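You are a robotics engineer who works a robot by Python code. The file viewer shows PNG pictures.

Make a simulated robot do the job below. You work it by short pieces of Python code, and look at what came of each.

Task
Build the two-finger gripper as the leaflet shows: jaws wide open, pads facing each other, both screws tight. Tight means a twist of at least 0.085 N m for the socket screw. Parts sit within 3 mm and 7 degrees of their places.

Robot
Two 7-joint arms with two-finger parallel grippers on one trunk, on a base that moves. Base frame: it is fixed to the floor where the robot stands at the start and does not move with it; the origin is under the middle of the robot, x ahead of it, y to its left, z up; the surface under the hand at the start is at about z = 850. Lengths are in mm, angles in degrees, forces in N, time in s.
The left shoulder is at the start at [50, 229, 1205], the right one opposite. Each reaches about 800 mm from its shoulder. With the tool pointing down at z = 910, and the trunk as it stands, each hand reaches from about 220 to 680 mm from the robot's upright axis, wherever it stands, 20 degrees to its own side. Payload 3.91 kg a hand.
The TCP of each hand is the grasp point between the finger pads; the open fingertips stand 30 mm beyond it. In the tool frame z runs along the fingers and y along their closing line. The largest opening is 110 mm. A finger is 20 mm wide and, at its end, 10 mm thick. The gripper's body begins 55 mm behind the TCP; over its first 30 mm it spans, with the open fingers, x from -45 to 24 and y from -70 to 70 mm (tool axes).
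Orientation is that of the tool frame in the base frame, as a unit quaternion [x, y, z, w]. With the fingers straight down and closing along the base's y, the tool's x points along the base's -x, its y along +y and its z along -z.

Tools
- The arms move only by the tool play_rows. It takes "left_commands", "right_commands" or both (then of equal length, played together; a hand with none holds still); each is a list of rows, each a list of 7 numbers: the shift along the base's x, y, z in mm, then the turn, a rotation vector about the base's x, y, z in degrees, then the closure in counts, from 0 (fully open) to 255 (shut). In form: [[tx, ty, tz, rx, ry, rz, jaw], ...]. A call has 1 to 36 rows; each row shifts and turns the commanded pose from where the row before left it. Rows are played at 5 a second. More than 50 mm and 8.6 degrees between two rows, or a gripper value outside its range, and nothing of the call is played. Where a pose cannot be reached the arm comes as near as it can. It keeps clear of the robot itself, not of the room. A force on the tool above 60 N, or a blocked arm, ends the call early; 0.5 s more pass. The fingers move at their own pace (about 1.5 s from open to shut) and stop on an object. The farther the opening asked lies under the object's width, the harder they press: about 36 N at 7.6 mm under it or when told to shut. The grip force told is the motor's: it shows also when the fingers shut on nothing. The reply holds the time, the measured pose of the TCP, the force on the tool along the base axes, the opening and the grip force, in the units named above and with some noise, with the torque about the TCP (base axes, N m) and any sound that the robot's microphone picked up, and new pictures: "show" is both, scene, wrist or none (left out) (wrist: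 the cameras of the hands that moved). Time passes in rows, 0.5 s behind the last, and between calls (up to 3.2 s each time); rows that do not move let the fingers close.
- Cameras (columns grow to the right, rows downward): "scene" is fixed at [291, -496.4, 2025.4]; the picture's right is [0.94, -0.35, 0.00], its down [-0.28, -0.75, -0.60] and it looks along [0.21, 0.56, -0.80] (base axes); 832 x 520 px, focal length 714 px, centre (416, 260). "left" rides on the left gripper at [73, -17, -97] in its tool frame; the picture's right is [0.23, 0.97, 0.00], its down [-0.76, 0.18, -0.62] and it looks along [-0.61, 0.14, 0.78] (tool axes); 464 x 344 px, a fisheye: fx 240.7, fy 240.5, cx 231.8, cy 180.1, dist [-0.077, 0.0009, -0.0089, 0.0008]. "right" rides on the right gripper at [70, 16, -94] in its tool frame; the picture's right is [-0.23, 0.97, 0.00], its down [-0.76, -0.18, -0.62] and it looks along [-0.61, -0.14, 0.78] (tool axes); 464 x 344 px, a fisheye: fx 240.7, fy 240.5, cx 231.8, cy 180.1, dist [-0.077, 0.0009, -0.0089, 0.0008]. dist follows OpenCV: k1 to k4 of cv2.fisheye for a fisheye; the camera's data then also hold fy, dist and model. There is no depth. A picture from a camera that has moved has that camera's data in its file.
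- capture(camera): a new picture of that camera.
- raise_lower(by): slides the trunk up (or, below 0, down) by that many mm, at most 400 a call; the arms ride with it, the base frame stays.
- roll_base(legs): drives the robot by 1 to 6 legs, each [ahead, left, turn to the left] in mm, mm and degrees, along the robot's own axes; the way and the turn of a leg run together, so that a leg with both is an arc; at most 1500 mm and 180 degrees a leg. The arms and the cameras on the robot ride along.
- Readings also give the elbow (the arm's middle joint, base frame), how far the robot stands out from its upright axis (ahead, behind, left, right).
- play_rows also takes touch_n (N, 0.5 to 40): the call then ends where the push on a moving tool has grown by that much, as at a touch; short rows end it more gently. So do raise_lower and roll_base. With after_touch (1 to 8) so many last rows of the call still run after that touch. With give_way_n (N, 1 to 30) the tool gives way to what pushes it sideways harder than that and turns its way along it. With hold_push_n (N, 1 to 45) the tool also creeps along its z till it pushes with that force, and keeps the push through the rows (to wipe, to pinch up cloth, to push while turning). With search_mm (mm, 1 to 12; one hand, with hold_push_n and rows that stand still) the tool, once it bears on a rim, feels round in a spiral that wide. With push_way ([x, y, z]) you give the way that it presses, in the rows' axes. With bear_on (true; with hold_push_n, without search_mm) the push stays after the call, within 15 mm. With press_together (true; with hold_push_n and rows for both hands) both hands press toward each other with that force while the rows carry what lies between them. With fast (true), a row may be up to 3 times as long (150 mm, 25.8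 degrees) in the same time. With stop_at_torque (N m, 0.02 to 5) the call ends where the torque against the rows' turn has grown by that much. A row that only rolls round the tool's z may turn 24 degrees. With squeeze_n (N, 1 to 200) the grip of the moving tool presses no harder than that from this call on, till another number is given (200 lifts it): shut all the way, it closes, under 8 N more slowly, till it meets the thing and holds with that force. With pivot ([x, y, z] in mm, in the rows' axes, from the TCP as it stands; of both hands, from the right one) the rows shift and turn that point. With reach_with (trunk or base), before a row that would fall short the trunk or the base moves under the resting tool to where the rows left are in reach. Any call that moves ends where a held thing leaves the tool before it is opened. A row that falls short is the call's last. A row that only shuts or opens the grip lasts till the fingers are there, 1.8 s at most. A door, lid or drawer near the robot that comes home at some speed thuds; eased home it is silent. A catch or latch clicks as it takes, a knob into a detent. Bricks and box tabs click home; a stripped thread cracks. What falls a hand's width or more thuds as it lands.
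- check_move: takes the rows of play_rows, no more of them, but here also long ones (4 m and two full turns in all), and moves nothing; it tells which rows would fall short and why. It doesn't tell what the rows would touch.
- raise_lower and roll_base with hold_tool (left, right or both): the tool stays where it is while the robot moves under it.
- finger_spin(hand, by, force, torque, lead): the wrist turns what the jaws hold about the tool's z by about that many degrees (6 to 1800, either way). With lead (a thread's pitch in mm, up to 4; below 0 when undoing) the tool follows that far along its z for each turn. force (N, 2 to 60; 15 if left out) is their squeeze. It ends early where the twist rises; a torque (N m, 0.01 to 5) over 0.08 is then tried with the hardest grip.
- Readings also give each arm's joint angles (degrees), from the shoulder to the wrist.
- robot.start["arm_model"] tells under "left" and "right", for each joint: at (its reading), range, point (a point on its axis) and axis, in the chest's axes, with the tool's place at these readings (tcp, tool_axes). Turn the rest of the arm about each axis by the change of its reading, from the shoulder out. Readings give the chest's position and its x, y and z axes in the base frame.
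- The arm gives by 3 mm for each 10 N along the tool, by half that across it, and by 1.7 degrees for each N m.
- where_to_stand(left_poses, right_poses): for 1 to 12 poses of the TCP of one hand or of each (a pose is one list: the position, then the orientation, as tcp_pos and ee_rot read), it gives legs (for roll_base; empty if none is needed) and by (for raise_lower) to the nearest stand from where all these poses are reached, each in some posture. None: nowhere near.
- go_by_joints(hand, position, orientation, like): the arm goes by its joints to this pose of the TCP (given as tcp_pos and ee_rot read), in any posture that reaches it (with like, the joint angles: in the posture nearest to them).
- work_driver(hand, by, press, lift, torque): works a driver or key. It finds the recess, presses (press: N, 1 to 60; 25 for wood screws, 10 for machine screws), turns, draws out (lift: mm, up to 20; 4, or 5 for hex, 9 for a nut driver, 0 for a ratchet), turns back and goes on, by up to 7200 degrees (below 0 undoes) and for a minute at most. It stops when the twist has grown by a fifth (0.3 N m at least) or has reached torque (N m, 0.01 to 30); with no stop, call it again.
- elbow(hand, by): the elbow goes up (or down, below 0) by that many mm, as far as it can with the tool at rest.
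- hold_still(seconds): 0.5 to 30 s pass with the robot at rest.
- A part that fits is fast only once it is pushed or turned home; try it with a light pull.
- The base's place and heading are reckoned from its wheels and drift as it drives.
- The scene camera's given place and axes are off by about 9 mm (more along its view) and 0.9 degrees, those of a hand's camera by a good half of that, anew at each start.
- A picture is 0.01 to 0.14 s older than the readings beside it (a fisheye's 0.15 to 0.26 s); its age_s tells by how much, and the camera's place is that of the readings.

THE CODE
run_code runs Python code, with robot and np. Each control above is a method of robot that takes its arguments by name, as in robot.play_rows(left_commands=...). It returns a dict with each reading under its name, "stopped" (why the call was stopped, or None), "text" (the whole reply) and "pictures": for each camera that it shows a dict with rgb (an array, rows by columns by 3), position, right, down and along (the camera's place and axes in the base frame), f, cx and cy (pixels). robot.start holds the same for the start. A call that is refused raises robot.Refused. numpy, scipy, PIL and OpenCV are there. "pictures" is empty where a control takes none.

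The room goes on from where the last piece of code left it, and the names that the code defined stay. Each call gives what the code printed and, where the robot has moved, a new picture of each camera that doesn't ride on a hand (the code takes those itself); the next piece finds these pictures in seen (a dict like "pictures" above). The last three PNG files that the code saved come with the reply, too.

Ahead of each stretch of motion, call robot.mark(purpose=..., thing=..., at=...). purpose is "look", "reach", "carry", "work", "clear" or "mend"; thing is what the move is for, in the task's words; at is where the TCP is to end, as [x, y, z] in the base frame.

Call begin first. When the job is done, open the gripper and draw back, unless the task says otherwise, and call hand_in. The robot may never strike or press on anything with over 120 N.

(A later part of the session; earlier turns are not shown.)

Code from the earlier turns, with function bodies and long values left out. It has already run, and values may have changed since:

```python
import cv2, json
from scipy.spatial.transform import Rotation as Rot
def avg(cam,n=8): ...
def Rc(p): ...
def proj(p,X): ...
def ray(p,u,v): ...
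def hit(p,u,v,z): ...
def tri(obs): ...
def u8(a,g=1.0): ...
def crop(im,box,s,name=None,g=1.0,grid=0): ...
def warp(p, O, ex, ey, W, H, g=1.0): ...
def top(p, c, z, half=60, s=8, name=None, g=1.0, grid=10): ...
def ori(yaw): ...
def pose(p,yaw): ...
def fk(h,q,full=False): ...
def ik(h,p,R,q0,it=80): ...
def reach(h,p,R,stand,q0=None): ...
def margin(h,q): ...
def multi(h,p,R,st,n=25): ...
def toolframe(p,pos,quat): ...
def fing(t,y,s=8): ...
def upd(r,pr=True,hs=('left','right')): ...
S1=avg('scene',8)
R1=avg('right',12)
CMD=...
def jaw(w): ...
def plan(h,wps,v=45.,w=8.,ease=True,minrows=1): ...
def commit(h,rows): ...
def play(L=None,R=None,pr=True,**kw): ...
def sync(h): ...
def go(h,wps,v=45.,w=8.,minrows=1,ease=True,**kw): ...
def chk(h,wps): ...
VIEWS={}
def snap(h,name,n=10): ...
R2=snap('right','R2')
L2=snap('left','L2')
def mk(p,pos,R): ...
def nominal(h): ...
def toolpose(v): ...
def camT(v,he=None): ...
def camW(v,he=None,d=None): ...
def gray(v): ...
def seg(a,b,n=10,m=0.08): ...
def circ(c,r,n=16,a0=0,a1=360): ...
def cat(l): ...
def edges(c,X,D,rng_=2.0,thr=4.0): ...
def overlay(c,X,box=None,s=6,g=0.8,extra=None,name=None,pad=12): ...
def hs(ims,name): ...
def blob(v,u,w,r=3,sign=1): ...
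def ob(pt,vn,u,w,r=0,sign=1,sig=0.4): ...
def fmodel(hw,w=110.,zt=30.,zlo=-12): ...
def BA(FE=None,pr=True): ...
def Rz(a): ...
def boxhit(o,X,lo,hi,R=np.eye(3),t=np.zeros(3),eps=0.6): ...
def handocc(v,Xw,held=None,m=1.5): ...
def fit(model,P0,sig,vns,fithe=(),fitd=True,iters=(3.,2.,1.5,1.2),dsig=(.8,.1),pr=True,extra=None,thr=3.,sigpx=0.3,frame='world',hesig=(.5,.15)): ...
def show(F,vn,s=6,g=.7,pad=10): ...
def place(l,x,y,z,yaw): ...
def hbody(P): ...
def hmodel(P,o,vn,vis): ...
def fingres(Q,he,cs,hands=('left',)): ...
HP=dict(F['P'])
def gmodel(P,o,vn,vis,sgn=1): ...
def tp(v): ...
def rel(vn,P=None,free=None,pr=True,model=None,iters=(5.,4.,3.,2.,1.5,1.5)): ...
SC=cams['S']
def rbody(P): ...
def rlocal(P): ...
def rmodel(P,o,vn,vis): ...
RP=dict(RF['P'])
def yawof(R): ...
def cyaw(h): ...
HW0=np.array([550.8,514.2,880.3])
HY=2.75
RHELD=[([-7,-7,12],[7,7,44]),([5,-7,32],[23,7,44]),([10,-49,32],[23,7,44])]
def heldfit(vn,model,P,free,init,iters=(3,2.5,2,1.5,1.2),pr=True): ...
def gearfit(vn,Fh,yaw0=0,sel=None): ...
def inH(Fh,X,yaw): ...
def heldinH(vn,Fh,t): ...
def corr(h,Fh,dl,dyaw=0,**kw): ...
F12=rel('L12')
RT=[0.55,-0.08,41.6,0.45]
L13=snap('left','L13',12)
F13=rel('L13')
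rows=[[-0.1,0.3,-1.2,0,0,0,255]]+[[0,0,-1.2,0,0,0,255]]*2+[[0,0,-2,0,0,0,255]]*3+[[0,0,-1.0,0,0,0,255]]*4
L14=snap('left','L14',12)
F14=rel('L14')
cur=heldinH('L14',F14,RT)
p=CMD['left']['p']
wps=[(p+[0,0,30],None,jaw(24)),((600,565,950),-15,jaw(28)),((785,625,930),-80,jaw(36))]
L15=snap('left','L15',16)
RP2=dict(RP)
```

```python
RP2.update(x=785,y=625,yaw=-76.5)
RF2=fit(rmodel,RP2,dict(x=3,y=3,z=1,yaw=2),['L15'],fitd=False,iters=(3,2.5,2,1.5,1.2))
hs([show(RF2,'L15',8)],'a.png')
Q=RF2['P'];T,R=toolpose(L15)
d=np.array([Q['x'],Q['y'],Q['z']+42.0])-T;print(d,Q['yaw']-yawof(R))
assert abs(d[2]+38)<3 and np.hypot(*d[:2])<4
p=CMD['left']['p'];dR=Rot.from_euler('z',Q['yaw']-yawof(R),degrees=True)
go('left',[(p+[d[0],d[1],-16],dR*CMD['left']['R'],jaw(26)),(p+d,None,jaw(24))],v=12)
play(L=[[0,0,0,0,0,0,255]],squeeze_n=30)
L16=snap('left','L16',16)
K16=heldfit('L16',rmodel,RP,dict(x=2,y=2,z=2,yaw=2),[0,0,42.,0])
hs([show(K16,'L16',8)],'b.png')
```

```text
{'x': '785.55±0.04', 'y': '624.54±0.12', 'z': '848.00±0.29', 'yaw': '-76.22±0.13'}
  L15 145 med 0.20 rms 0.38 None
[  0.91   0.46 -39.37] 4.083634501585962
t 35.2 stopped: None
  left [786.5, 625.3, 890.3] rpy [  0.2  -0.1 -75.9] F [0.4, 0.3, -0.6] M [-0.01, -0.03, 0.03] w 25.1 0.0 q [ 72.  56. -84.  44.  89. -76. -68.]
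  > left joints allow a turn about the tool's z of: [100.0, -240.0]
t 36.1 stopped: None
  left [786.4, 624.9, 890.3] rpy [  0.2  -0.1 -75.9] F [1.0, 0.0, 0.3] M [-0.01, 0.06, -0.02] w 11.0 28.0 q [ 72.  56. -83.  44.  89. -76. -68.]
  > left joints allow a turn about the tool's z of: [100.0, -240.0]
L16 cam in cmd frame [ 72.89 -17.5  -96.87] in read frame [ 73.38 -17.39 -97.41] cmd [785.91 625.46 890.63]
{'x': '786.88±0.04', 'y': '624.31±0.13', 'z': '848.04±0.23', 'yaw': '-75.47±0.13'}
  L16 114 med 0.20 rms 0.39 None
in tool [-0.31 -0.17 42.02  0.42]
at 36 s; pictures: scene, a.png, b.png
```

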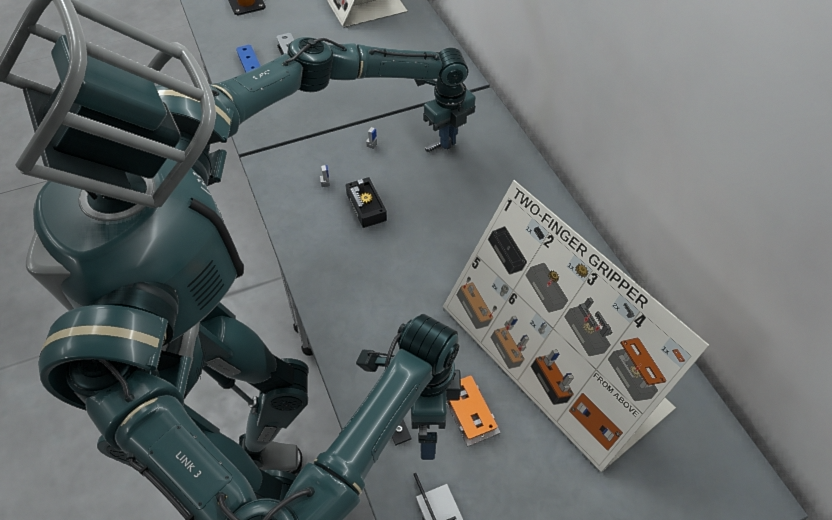

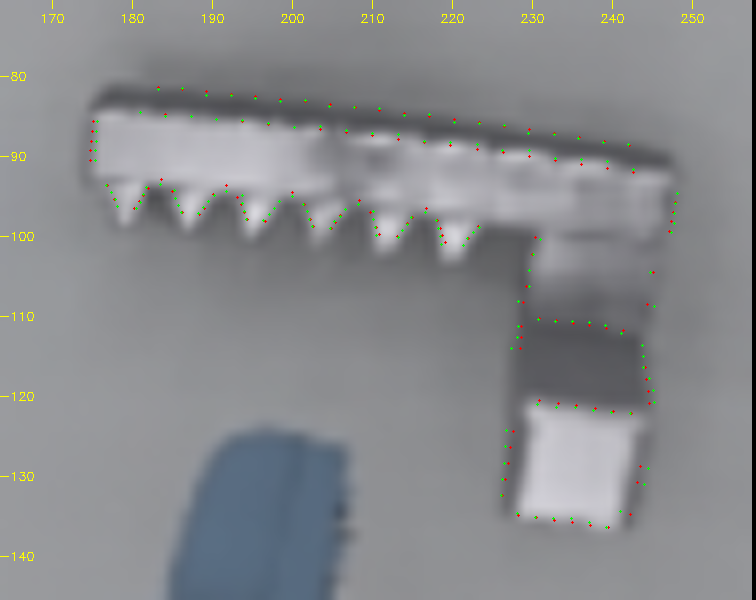

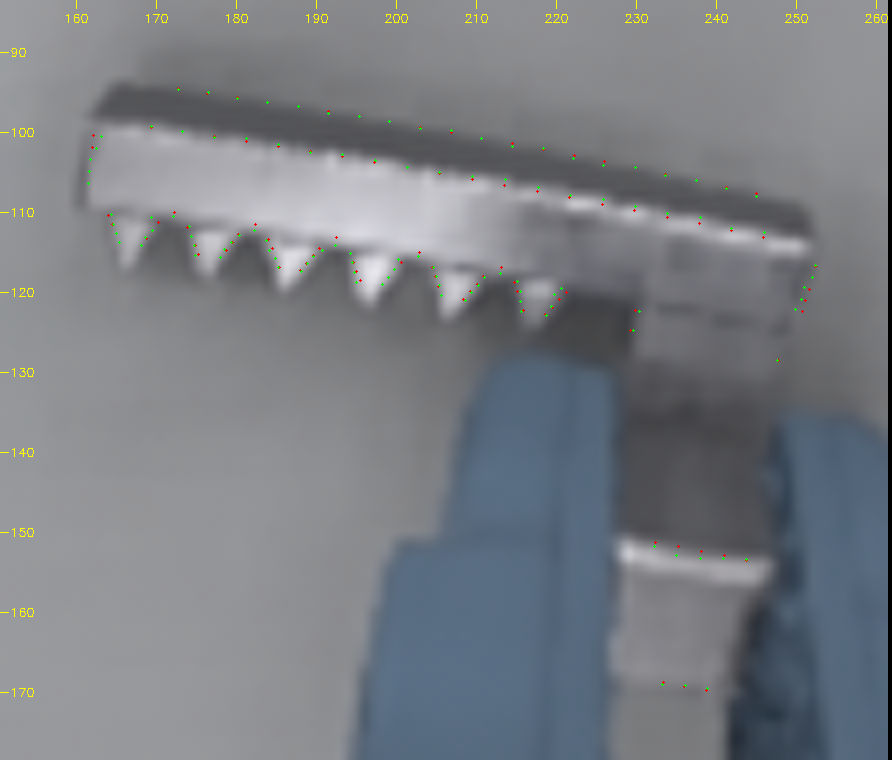

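```python
tgt=HW0+Rz(HY)@[0.3,-31.8,0]+[0,0,47.5]
robot.mark(purpose='carry',thing='second rack',at=[float(tgt[0]),float(tgt[1]),913])
p=CMD['left']['p']
wps=[(p+[-6,-4,32],None,None),((720,575,945),-110,None),((590,490,945),-170,None),(tgt+[0,0,8],HY-180.4,None),(tgt,None,None)]
print(chk('left',wps))
go('left',wps,v=36)
L17=snap('left','L17',16);L17['held']=RHELD
HP.update(x=550.8,y=514.2,z=880.3,yaw=2.75)
F17=rel('L17');K17=heldfit('L17',rmodel,RP,dict(x=2,y=2,z=2,yaw=2),[-.3,0,42.,0.4])
RT=(K16['tool']+K17['tool'])/2
cur=heldinH('L17',F17,RT);print('rack in housing',cur)
G17=gearfit('L17',F17,0,lambda l:(l[:,0]<0))
hs([show(F17,'L17',8)],'a.png')
hs([top(camW(R1),(572,-5),868,(45,70),6),top(camW(R2),(572,-5),868,(45,70),6)],'b.png')
```

```text
every row is in reach
t 39.5 stopped: None
  left [552.4, 482.4, 927.7] rpy [   0.2   -0.5 -177.9] F [0.3, -0.1, -1.2] M [0.01, 0.03, 0.03] w 11.0 27.6 q [  67.   80.  -84.  122.   78.  -78. -114.]
  > left joints allow a turn about the tool's z of: [50.0, -280.0]
L17 cam in cmd frame [ 73.13 -16.86 -97.5 ] in read frame [ 72.48 -16.9  -98.25] cmd [552.63 482.45 927.8 ]
{'x': '546.93±0.07', 'y': '513.03±0.05', 'z': '879.84±0.12', 'yaw': '2.81±0.07'}
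  L17 122 med 0.21 rms 0.43 None
{'x': '550.92±0.12', 'y': '481.72±0.06', 'z': '887.59±0.22', 'yaw': '-177.34±0.12'}
  L17 109 med 0.20 rms 0.44 None
in tool [ 0.35 -0.64 40.94  0.57]
rack in housing [   2.11  -31.71    7.21 -180.22]
gear in housing [ 0.3   0.21 -0.55  1.64]
at 40 s; pictures: scene, a.png, b.png
```

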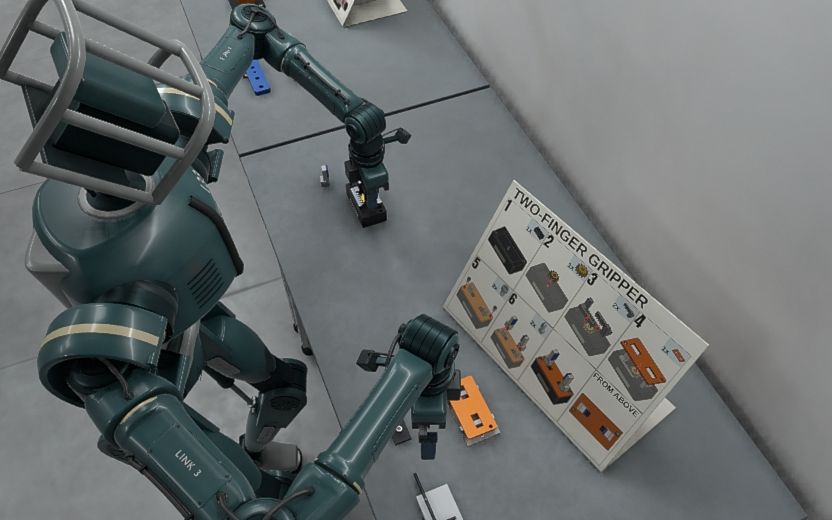

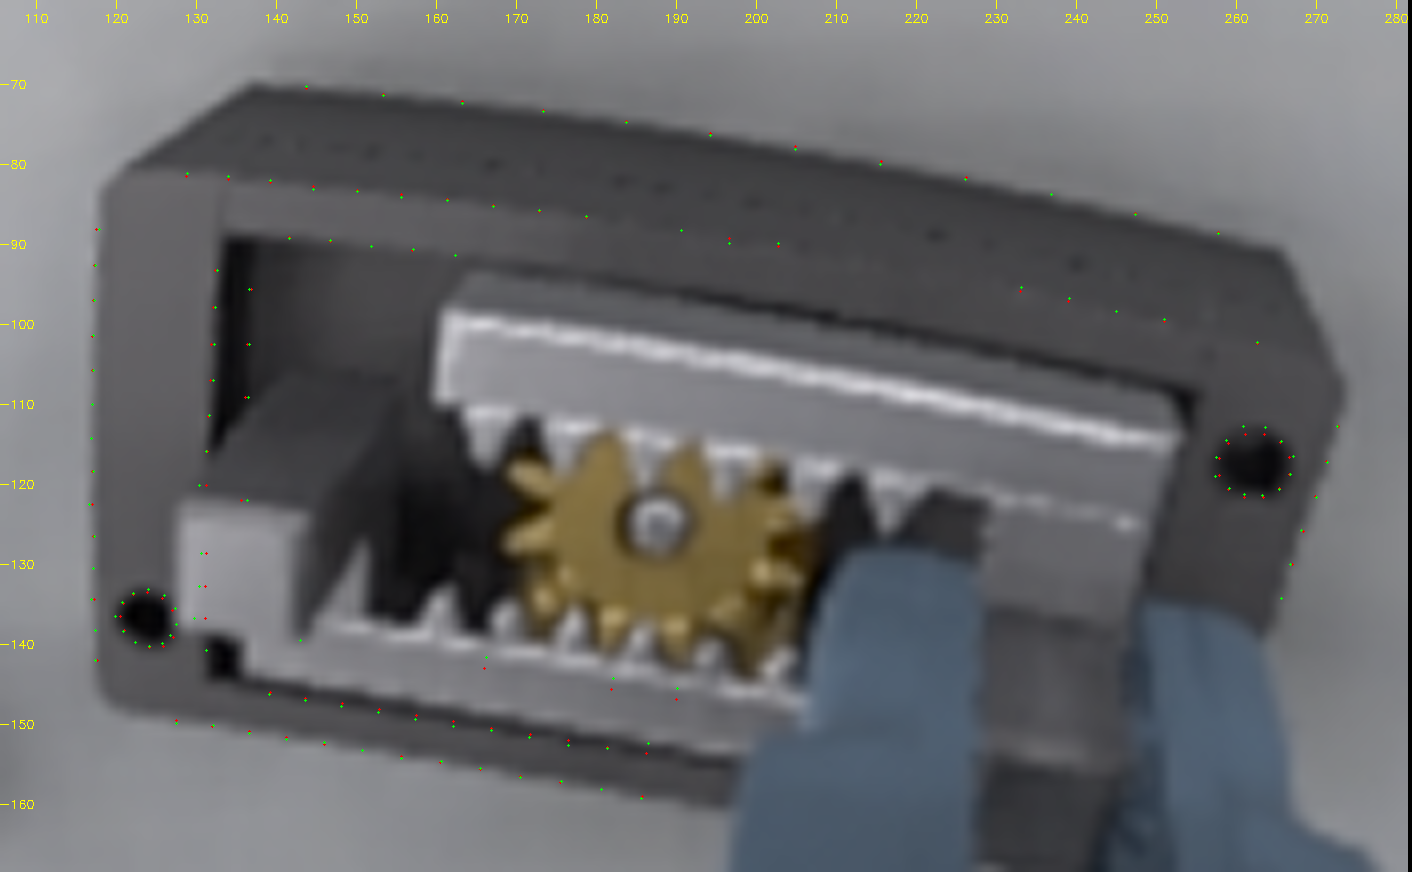

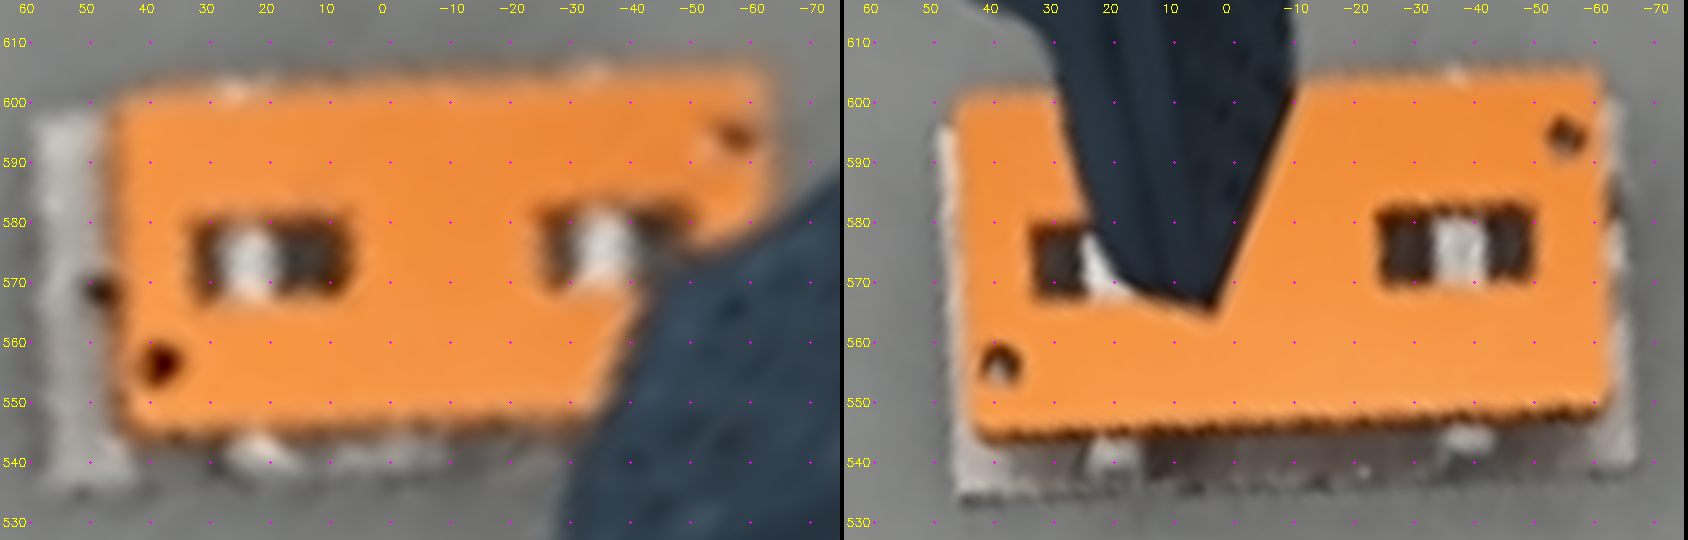

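```python
def rel6(vn,P=None,model=None,pr=True):
    F=rel(vn,P,model=model,pr=False)
    F6=fit(model or hmodel,F['P'],dict(x=.001),[vn],fitd=True,dsig=(10,2),iters=(2,1.5,1.2),pr=False)
    d=F6['ds'][vn];T,R=toolpose(VIEWS[vn]);R=cv2.Rodrigues(np.radians(d[3:]))[0]@R
    if pr: print(vn,'d',d,'tool z axis tilt (deg toward x,y)',np.degrees(R[:2,2]),'given',np.degrees(toolpose(VIEWS[vn])[1][:2,2]))
    return F6
for vn in ['L7','L10','L14','L17']: rel6(vn)
corr('left',F17,[0-cur[0],-31.5-cur[1],1.8-cur[2]],-(cur[3]+180),v=4)
L18=snap('left','L18',16);L18['held']=RHELD
F18=rel('L18');K18=heldfit('L18',rmodel,RP,dict(x=2,y=2,z=2,yaw=2),[-.3,0,42.,0.4])
cur=heldinH('L18',F18,RT);print('rack in housing',cur)
hs([show(F18,'L18',7),show(K18,'L18',7)],'a.png')
```

```text
L7 d [-0.01 -0.17 -0.06  0.24 -0.14  0.08] tool z axis tilt (deg toward x,y) [0.24 0.33] given [0.1 0.1]
L10 d [ 0.05 -0.54  0.44  0.47  0.21  0.2 ] tool z axis tilt (deg toward x,y) [-0.11  0.51] given [0.1  0.04]
L14 d [-0.08 -0.46  0.48  0.54  0.1   0.2 ] tool z axis tilt (deg toward x,y) [-0.06  0.63] given [0.05 0.09]
L17 d [-0.39  0.14  0.18 -0.12 -0.5   0.06] tool z axis tilt (deg toward x,y) [-0.15 -0.41] given [-0.65 -0.29]
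t 40.2 stopped: None
  left [549.7, 481.6, 922.1] rpy [   0.2   -0.5 -177.8] F [0.1, -0.5, -0.3] M [0.01, 0.02, 0.0] w 11.0 28.0 q [  67.   80.  -85.  122.   77.  -77. -114.]
  > left joints allow a turn about the tool's z of: [50.0, -280.0]
L18 cam in cmd frame [ 73.53 -16.96 -97.61] in read frame [ 73.46 -18.01 -98.57] cmd [550.51 482.55 922.39]
{'x': '547.28±0.05', 'y': '513.61±0.04', 'z': '879.67±0.10', 'yaw': '2.85±0.06'}
  L18 135 med 0.19 rms 0.41 None
{'x': '549.28±0.12', 'y': '481.96±0.06', 'z': '882.30±0.22', 'yaw': '-176.99±0.14'}
  L18 111 med 0.32 rms 0.45 None
in tool [ 0.38 -0.54 40.89  0.71]
rack in housing [   0.06  -31.85    2.04 -180.04]
at 40 s; pictures: scene
```

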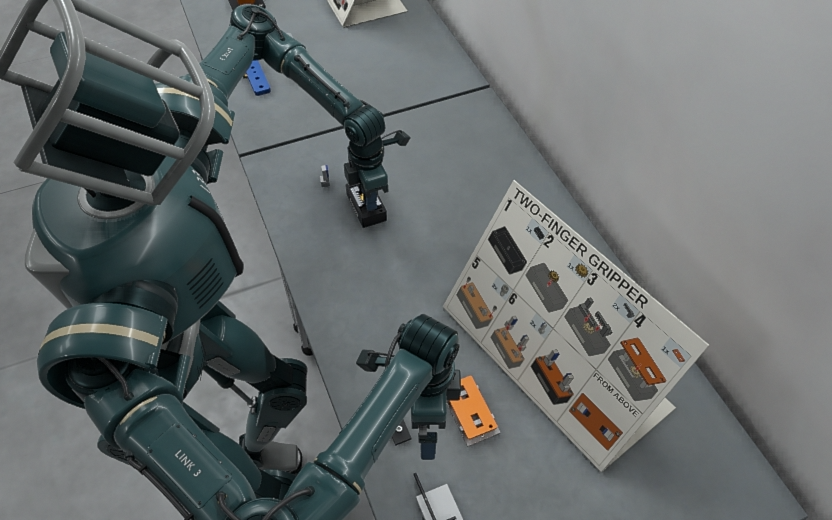

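```python
rows=[[-0.35,0.3,-1.2,0,0,0,255]]+[[0,0,-1.2,0,0,0,255]]*2+[[0,0,-2,0,0,0,255]]*3+[[0,0,-1.0,0,0,0,255]]*4
r=play(L=rows,touch_n=4)
L19=snap('left','L19',12);L19['held']=RHELD
F19=rel('L19');cur=heldinH('L19',F19,RT);print('rack in housing',cur)
hs([show(F19,'L19',8)],'a.png')
```

```text
t 42.6 stopped: stopped in row 10 (left hand): the force on the tool changed by as much as was asked; the commanded pose now lies on the row's line, as far along as the tool got
  left [549.2, 483.2, 913.0] rpy [   0.2   -0.5 -177.8] F [0.5, -0.1, 0.7] M [-0.02, -0.06, 0.03] w 11.0 27.7 q [  65.   80.  -85.  122.   76.  -76. -114.]
  > left joints allow a turn about the tool's z of: [60.0, -280.0]
  > stopped in row 10 (left hand): the force on the tool changed by as much as was asked; the commanded pose now lies on the row's line, as far along as the tool got
L19 cam in cmd frame [ 73.22 -16.63 -97.16] in read frame [ 73.22 -16.63 -97.16] cmd [549.2 483.2 913. ]
{'x': '547.34±0.05', 'y': '512.09±0.04', 'z': '880.23±0.09', 'yaw': '2.89±0.05'}
  L19 149 med 0.20 rms 0.38 None
rack in housing [  -0.59  -30.22   -9.03 -180.1 ]
at 43 s; pictures: scene, a.png
```

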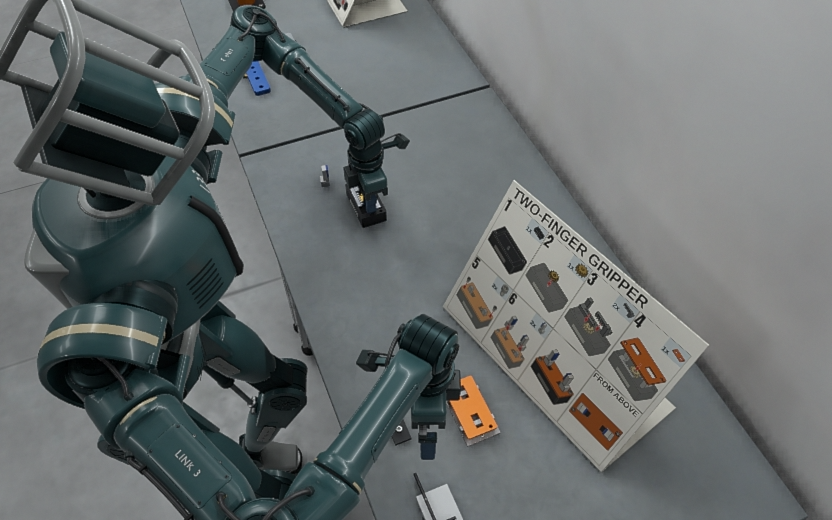

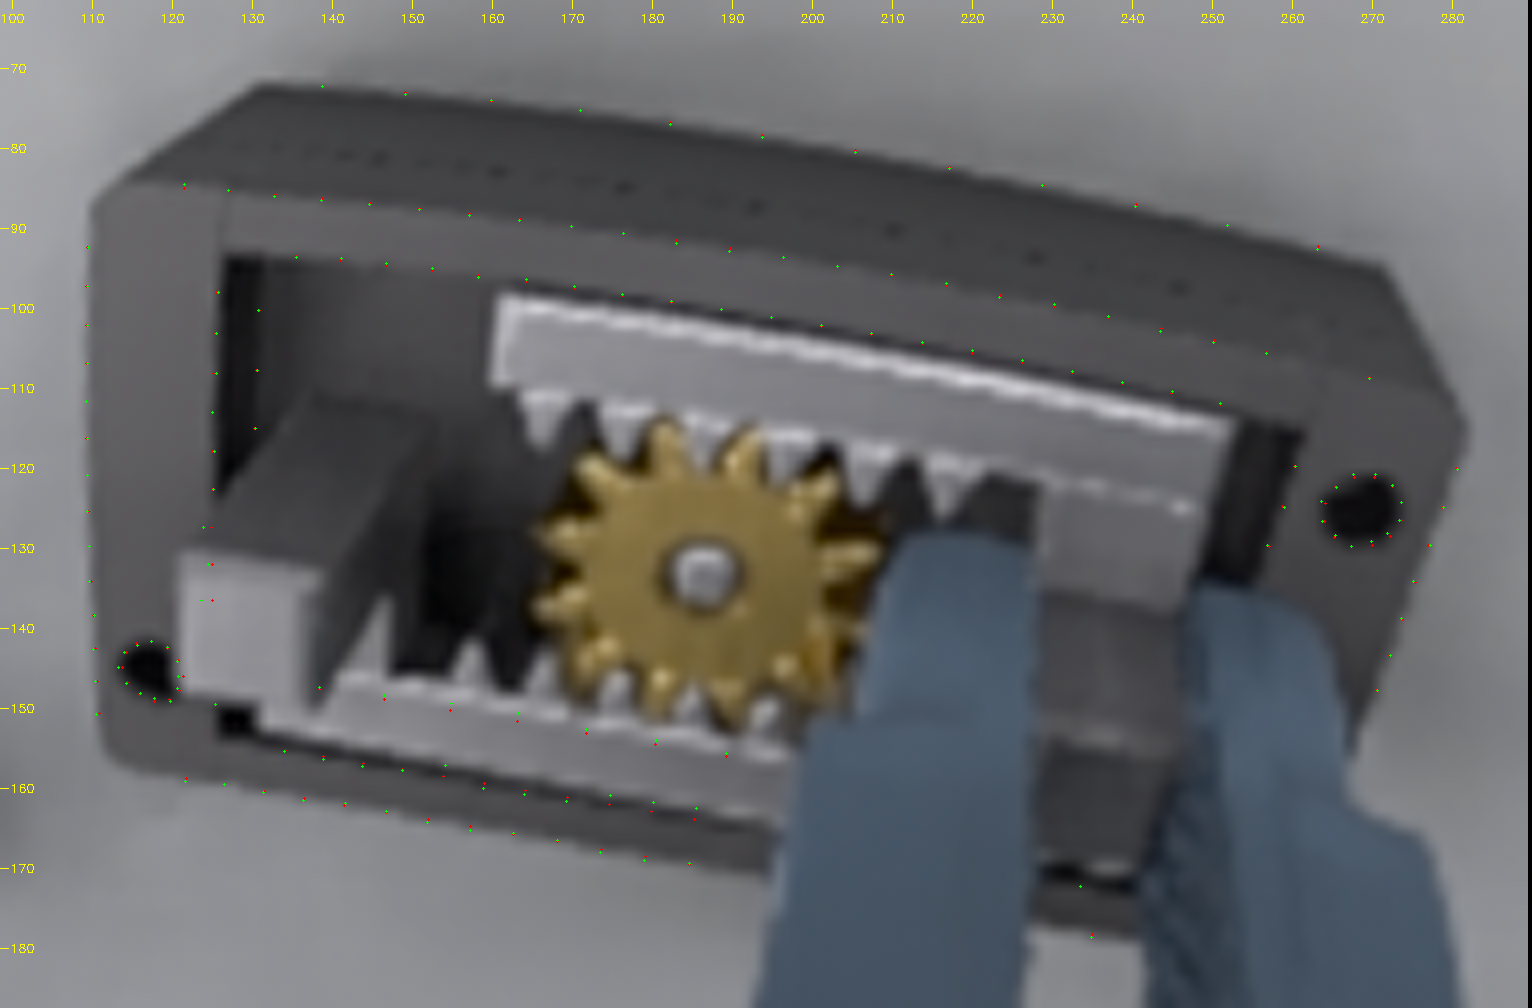

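```python
robot.mark(purpose='work',thing='second rack',at=[549.6,478.7,913.3])
d=Rz(HY)@[0.3,-4.5,0]/4
rows=[[d[0],d[1],0.3,0,0,0,255]]+[[d[0],d[1],0,0,0,0,255]]*3
r=play(L=rows,touch_n=2.5)
L20=snap('left','L20',12);L20['held']=RHELD
F20=rel('L20');cur=heldinH('L20',F20,RT);print('rack in housing',cur)
hs([show(F20,'L20',8)],'a.png')
Hh=F20['P'];top(F20['cs']['L20'],(Hh['x'],Hh['y']),Hh['z'],(35,62),12,'b.png',g=.7)
```

```text
t 43.7 stopped: stopped in row 3 (left hand): the force on the tool changed by as much as was asked; the commanded pose now lies on the row's line, as far along as the tool got
  left [550.6, 482.6, 913.0] rpy [   0.3   -0.5 -177.8] F [-0.1, -1.3, -0.4] M [-0.04, 0.01, -0.01] w 11.0 27.2 q [  65.   79.  -85.  122.   76.  -76. -114.]
  > left joints allow a turn about the tool's z of: [60.0, -280.0]
  > stopped in row 3 (left hand): the force on the tool changed by as much as was asked; the commanded pose now lies on the row's line, as far along as the tool got
L20 cam in cmd frame [ 72.5  -15.97 -96.19] in read frame [ 72.5  -15.97 -96.19] cmd [550.6 482.6 913. ]
{'x': '547.45±0.05', 'y': '511.72±0.04', 'z': '879.39±0.09', 'yaw': '2.69±0.06'}
  L20 146 med 0.20 rms 0.47 None
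rack in housing [  -0.    -30.88   -9.16 -180.07]
at 44 s; pictures: scene, a.png, b.png
```

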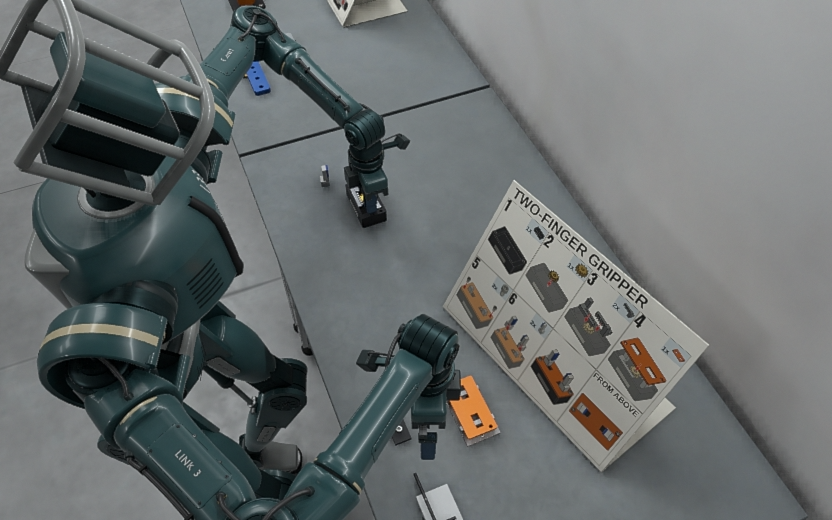

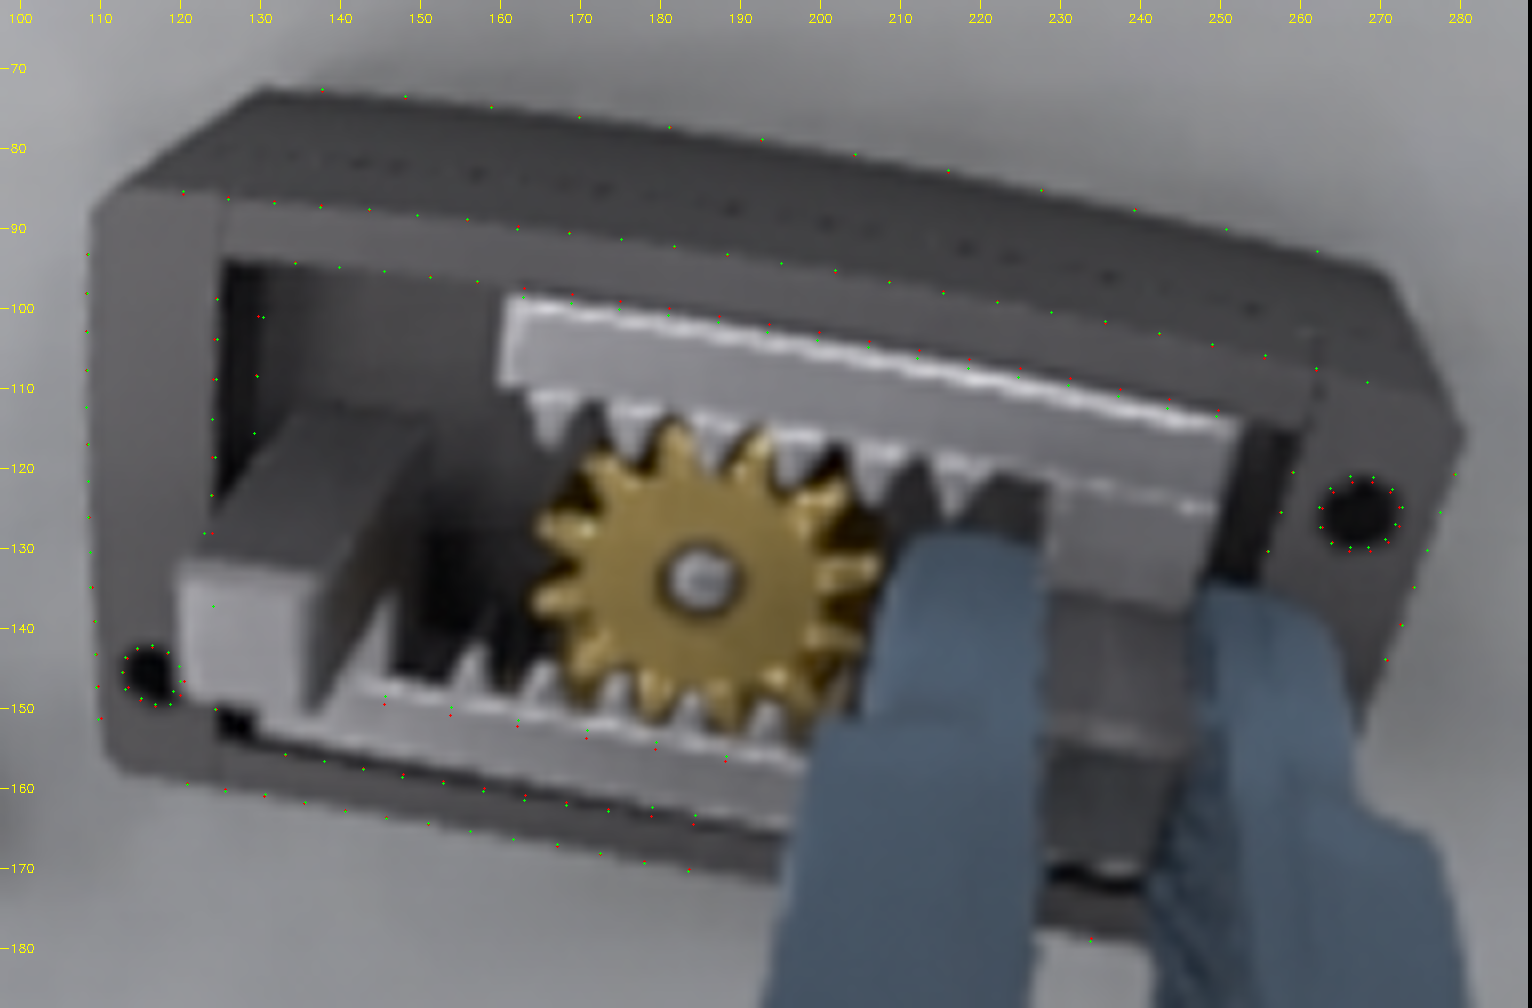

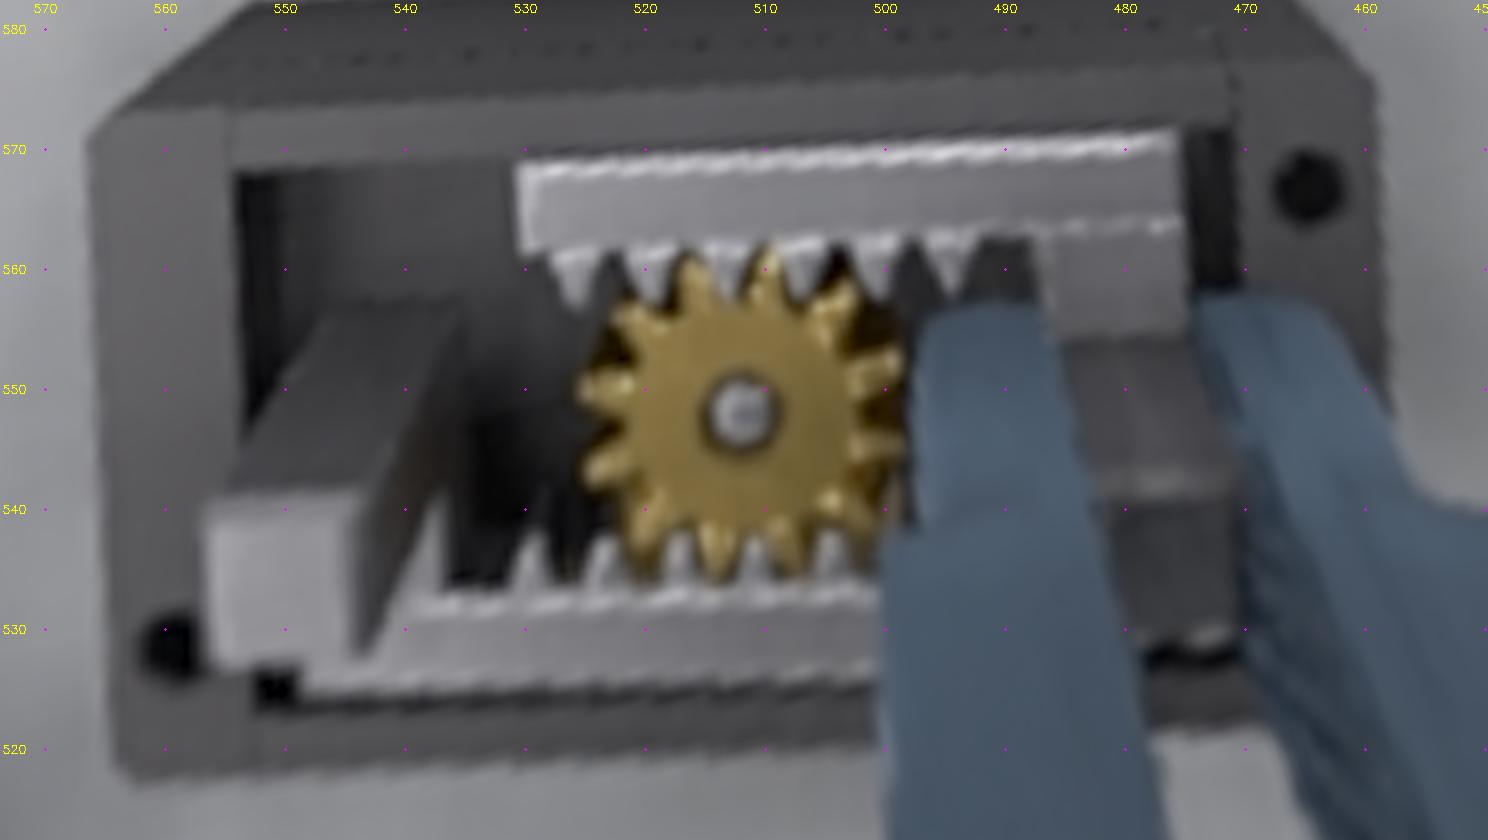

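```python
d=Rz(HY)@[0,-3.8,0]/3
rows=[[-0.45,0,0.9,0,0,0,255]]+[[d[0],d[1],0,0,0,0,255]]*3
r=play(L=rows,touch_n=4)
L21=snap('left','L21',12);L21['held']=RHELD
F21=rel('L21');cur=heldinH('L21',F21,RT);print('rack in housing',cur)
Hh=F21['P'];top(F21['cs']['L21'],(Hh['x'],Hh['y']),Hh['z'],(35,62),12,'b.png',g=.7)
```

```text
t 44.9 stopped: None
  left [549.9, 479.3, 913.2] rpy [   0.1   -0.3 -177.8] F [1.6, 1.9, -0.3] M [0.05, 0.04, 0.0] w 11.0 28.0 q [  65.   79.  -85.  122.   76.  -76. -113.]
  > left joints allow a turn about the tool's z of: [60.0, -280.0]
L21 cam in cmd frame [ 71.7  -16.79 -96.78] in read frame [ 72.31 -16.66 -97.27] cmd [550.33 478.8  913.9 ]
{'x': '546.72±0.05', 'y': '511.97±0.05', 'z': '879.74±0.10', 'yaw': '2.89±0.06'}
  L21 143 med 0.21 rms 0.38 None
rack in housing [  -0.57  -34.02   -8.06 -180.11]
at 45 s; pictures: scene, b.png
```

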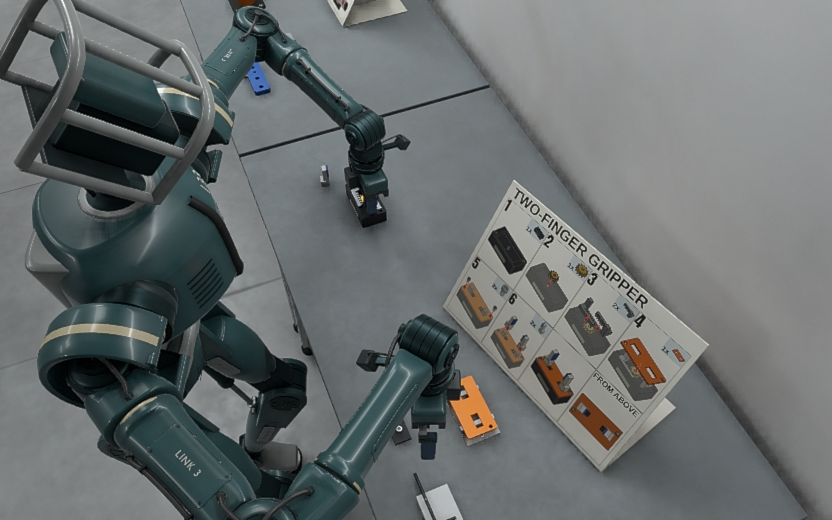

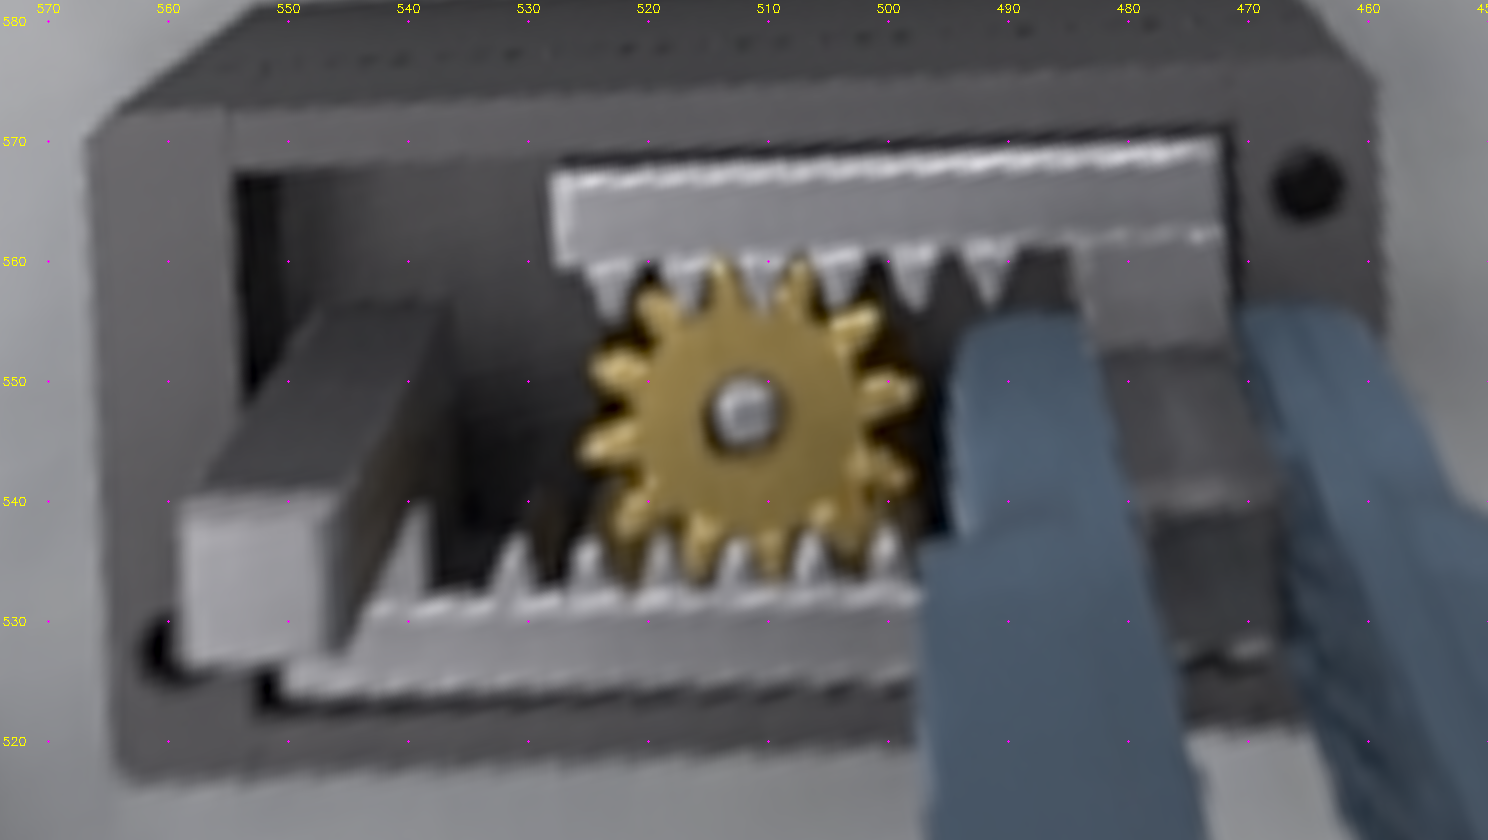

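```python
Sx=avg('scene',12);Sx['position'],Sx['right'],Sx['down'],Sx['along']=SC['position'],SC['right'],SC['down'],SC['along']
hs([crop(R2,(130,65,215,145),9,grid=10),crop(R1,(80,130,125,180),9,grid=10),crop(L2,(0,90,40,150),9,grid=10)],'a.png')
hs([crop(S1,(370,360,520,520),7,grid=10)],'b.png')
print('tip',tri([(camW(R2),202.7,73.5),(camW(R1),110,140),(camW(L2),24,107.5)]))
print('short end',tri([(camW(R2),165.5,130.5),(camW(R1),100,169.5)]))
print('bend',tri([(camW(R2),152.5,114),(camW(R1),92.7,159.5)]))
print('blk',tri([(camW(R2),201,112),(camW(R1),115,160)]),tri([(camW(R2),175,82.5),(camW(R1),101,144.5),(camW(L2),13,103.5)]))
```

```text
tip (array([444.11, -86.86, 860.27]), [np.float64(0.4309916753142505), np.float64(2.516477340715785), np.float64(2.6118849066339678)])
short end (array([ 478.71, -174.93,  865.57]), [np.float64(0.1363840297943849), np.float64(0.13638402979438366)])
bend (array([ 448.42, -178.12,  856.17]), [np.float64(1.1801703340655676), np.float64(1.1801703340655356)])
blk (array([ 486.94, -119.57,  860.89]), [np.float64(0.21548084929549885), np.float64(0.21548084929535516)]) (array([ 434.94, -124.58,  853.35]), [np.float64(1.751092036833938), np.float64(0.4408079092163532), np.float64(1.3175921802743698)])
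at 45 s; pictures: a.png, b.png
```

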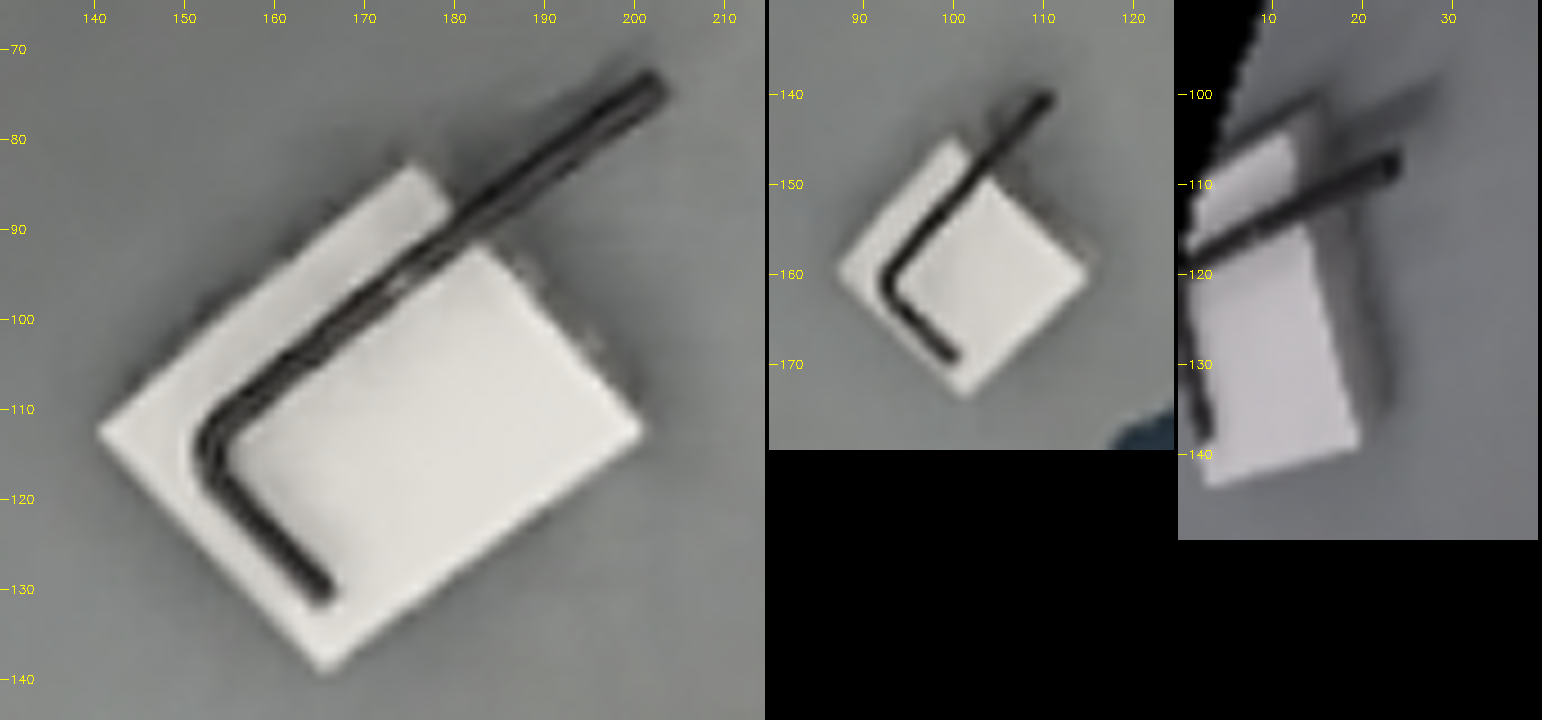

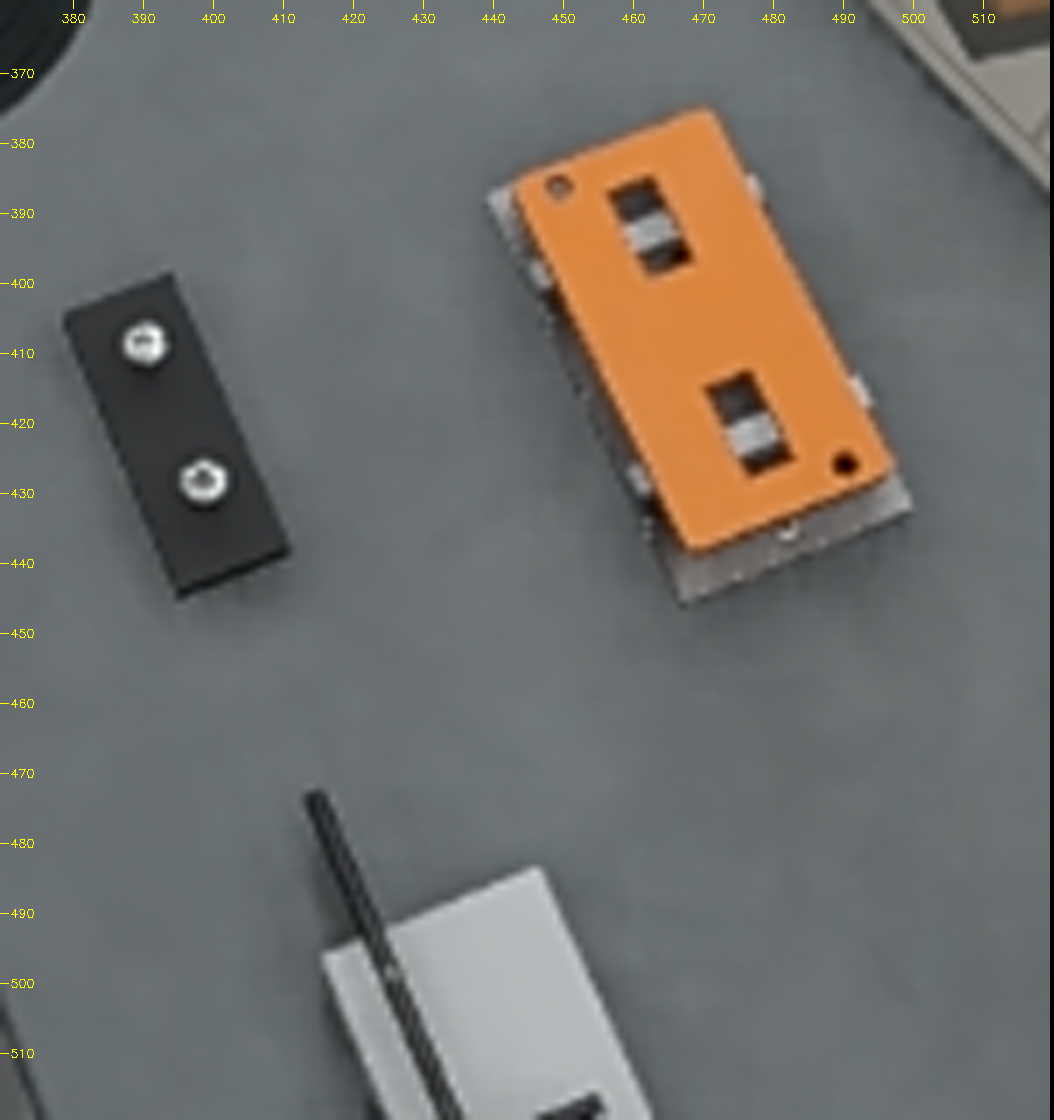

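```python
sync('right')
robot.mark(purpose='clear',thing='second rack',at=[550,470,960])
play(L=[[0,0,-0.7,0,0,0,255],[0,0,0,0,0,0,jaw(22)]],pr=False)
p=CMD['left']['p']
Lr=plan('left',[(p+[0,0,28],None,jaw(24)),(p+[0,-12,52],-165,jaw(45))],v=25)
Rr=plan('right',[((446,-100,960),-80,jaw(35)),((443.5,-103,912),-88,jaw(24))],v=30)
print(robot.check_move(right_commands=Rr)['text'])
robot.mark(purpose='reach',thing='hex key',at=[443.5,-103,888])
play(L=Lr,R=Rr)
L22=snap('left','L22',12);R3=snap('right','R3',16)
F22=rel('L22');Hh=F22['P']
hs([top(F22['cs']['L22'],(Hh['x'],Hh['y']),Hh['z'],(45,62),10,g=.7)],'a.png')
hs([crop(R3,(150,90,320,240),6,grid=10),top(camW(R3),(455,-130),863,(40,60),7)],'b.png')
```

```text
every row is in reach
t 48.3 stopped: None
  left [550.5, 466.2, 965.3] rpy [  -0.4    0.2 -164.7] F [0.8, 0.3, 0.4] M [0.01, -0.02, 0.01] w 45.1 0.0 q [ 68.  78. -78. 126.  81. -86. -98.]
  right [445.1, -103.6, 910.9] rpy [  0.    0.  -87.9] F [0.0, 0.0, -0.8] M [-0.04, 0.01, -0.03] w 24.2 0.1 q [  78.   54.  -94.  105. -101.   79.  -60.]
  > left joints allow a turn about the tool's z of: [70.0, -270.0]
  > right joints allow a turn about the tool's z of: [230.0, -110.0]
L22 cam in cmd frame [ 69.94 -16.97 -98.2 ] in read frame [ 70.32 -18.   -97.75] cmd [550.33 466.8  965.2 ]
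R3 cam in cmd frame [ 70.31  18.16 -93.4 ] in read frame [ 70.93  16.72 -94.5 ] cmd [ 443.5 -103.   912. ]
{'x': '546.35±0.06', 'y': '512.05±0.04', 'z': '880.42±0.13', 'yaw': '2.77±0.06'}
  L22 184 med 0.20 rms 0.55 None
at 48 s; pictures: scene, a.png, b.png
```

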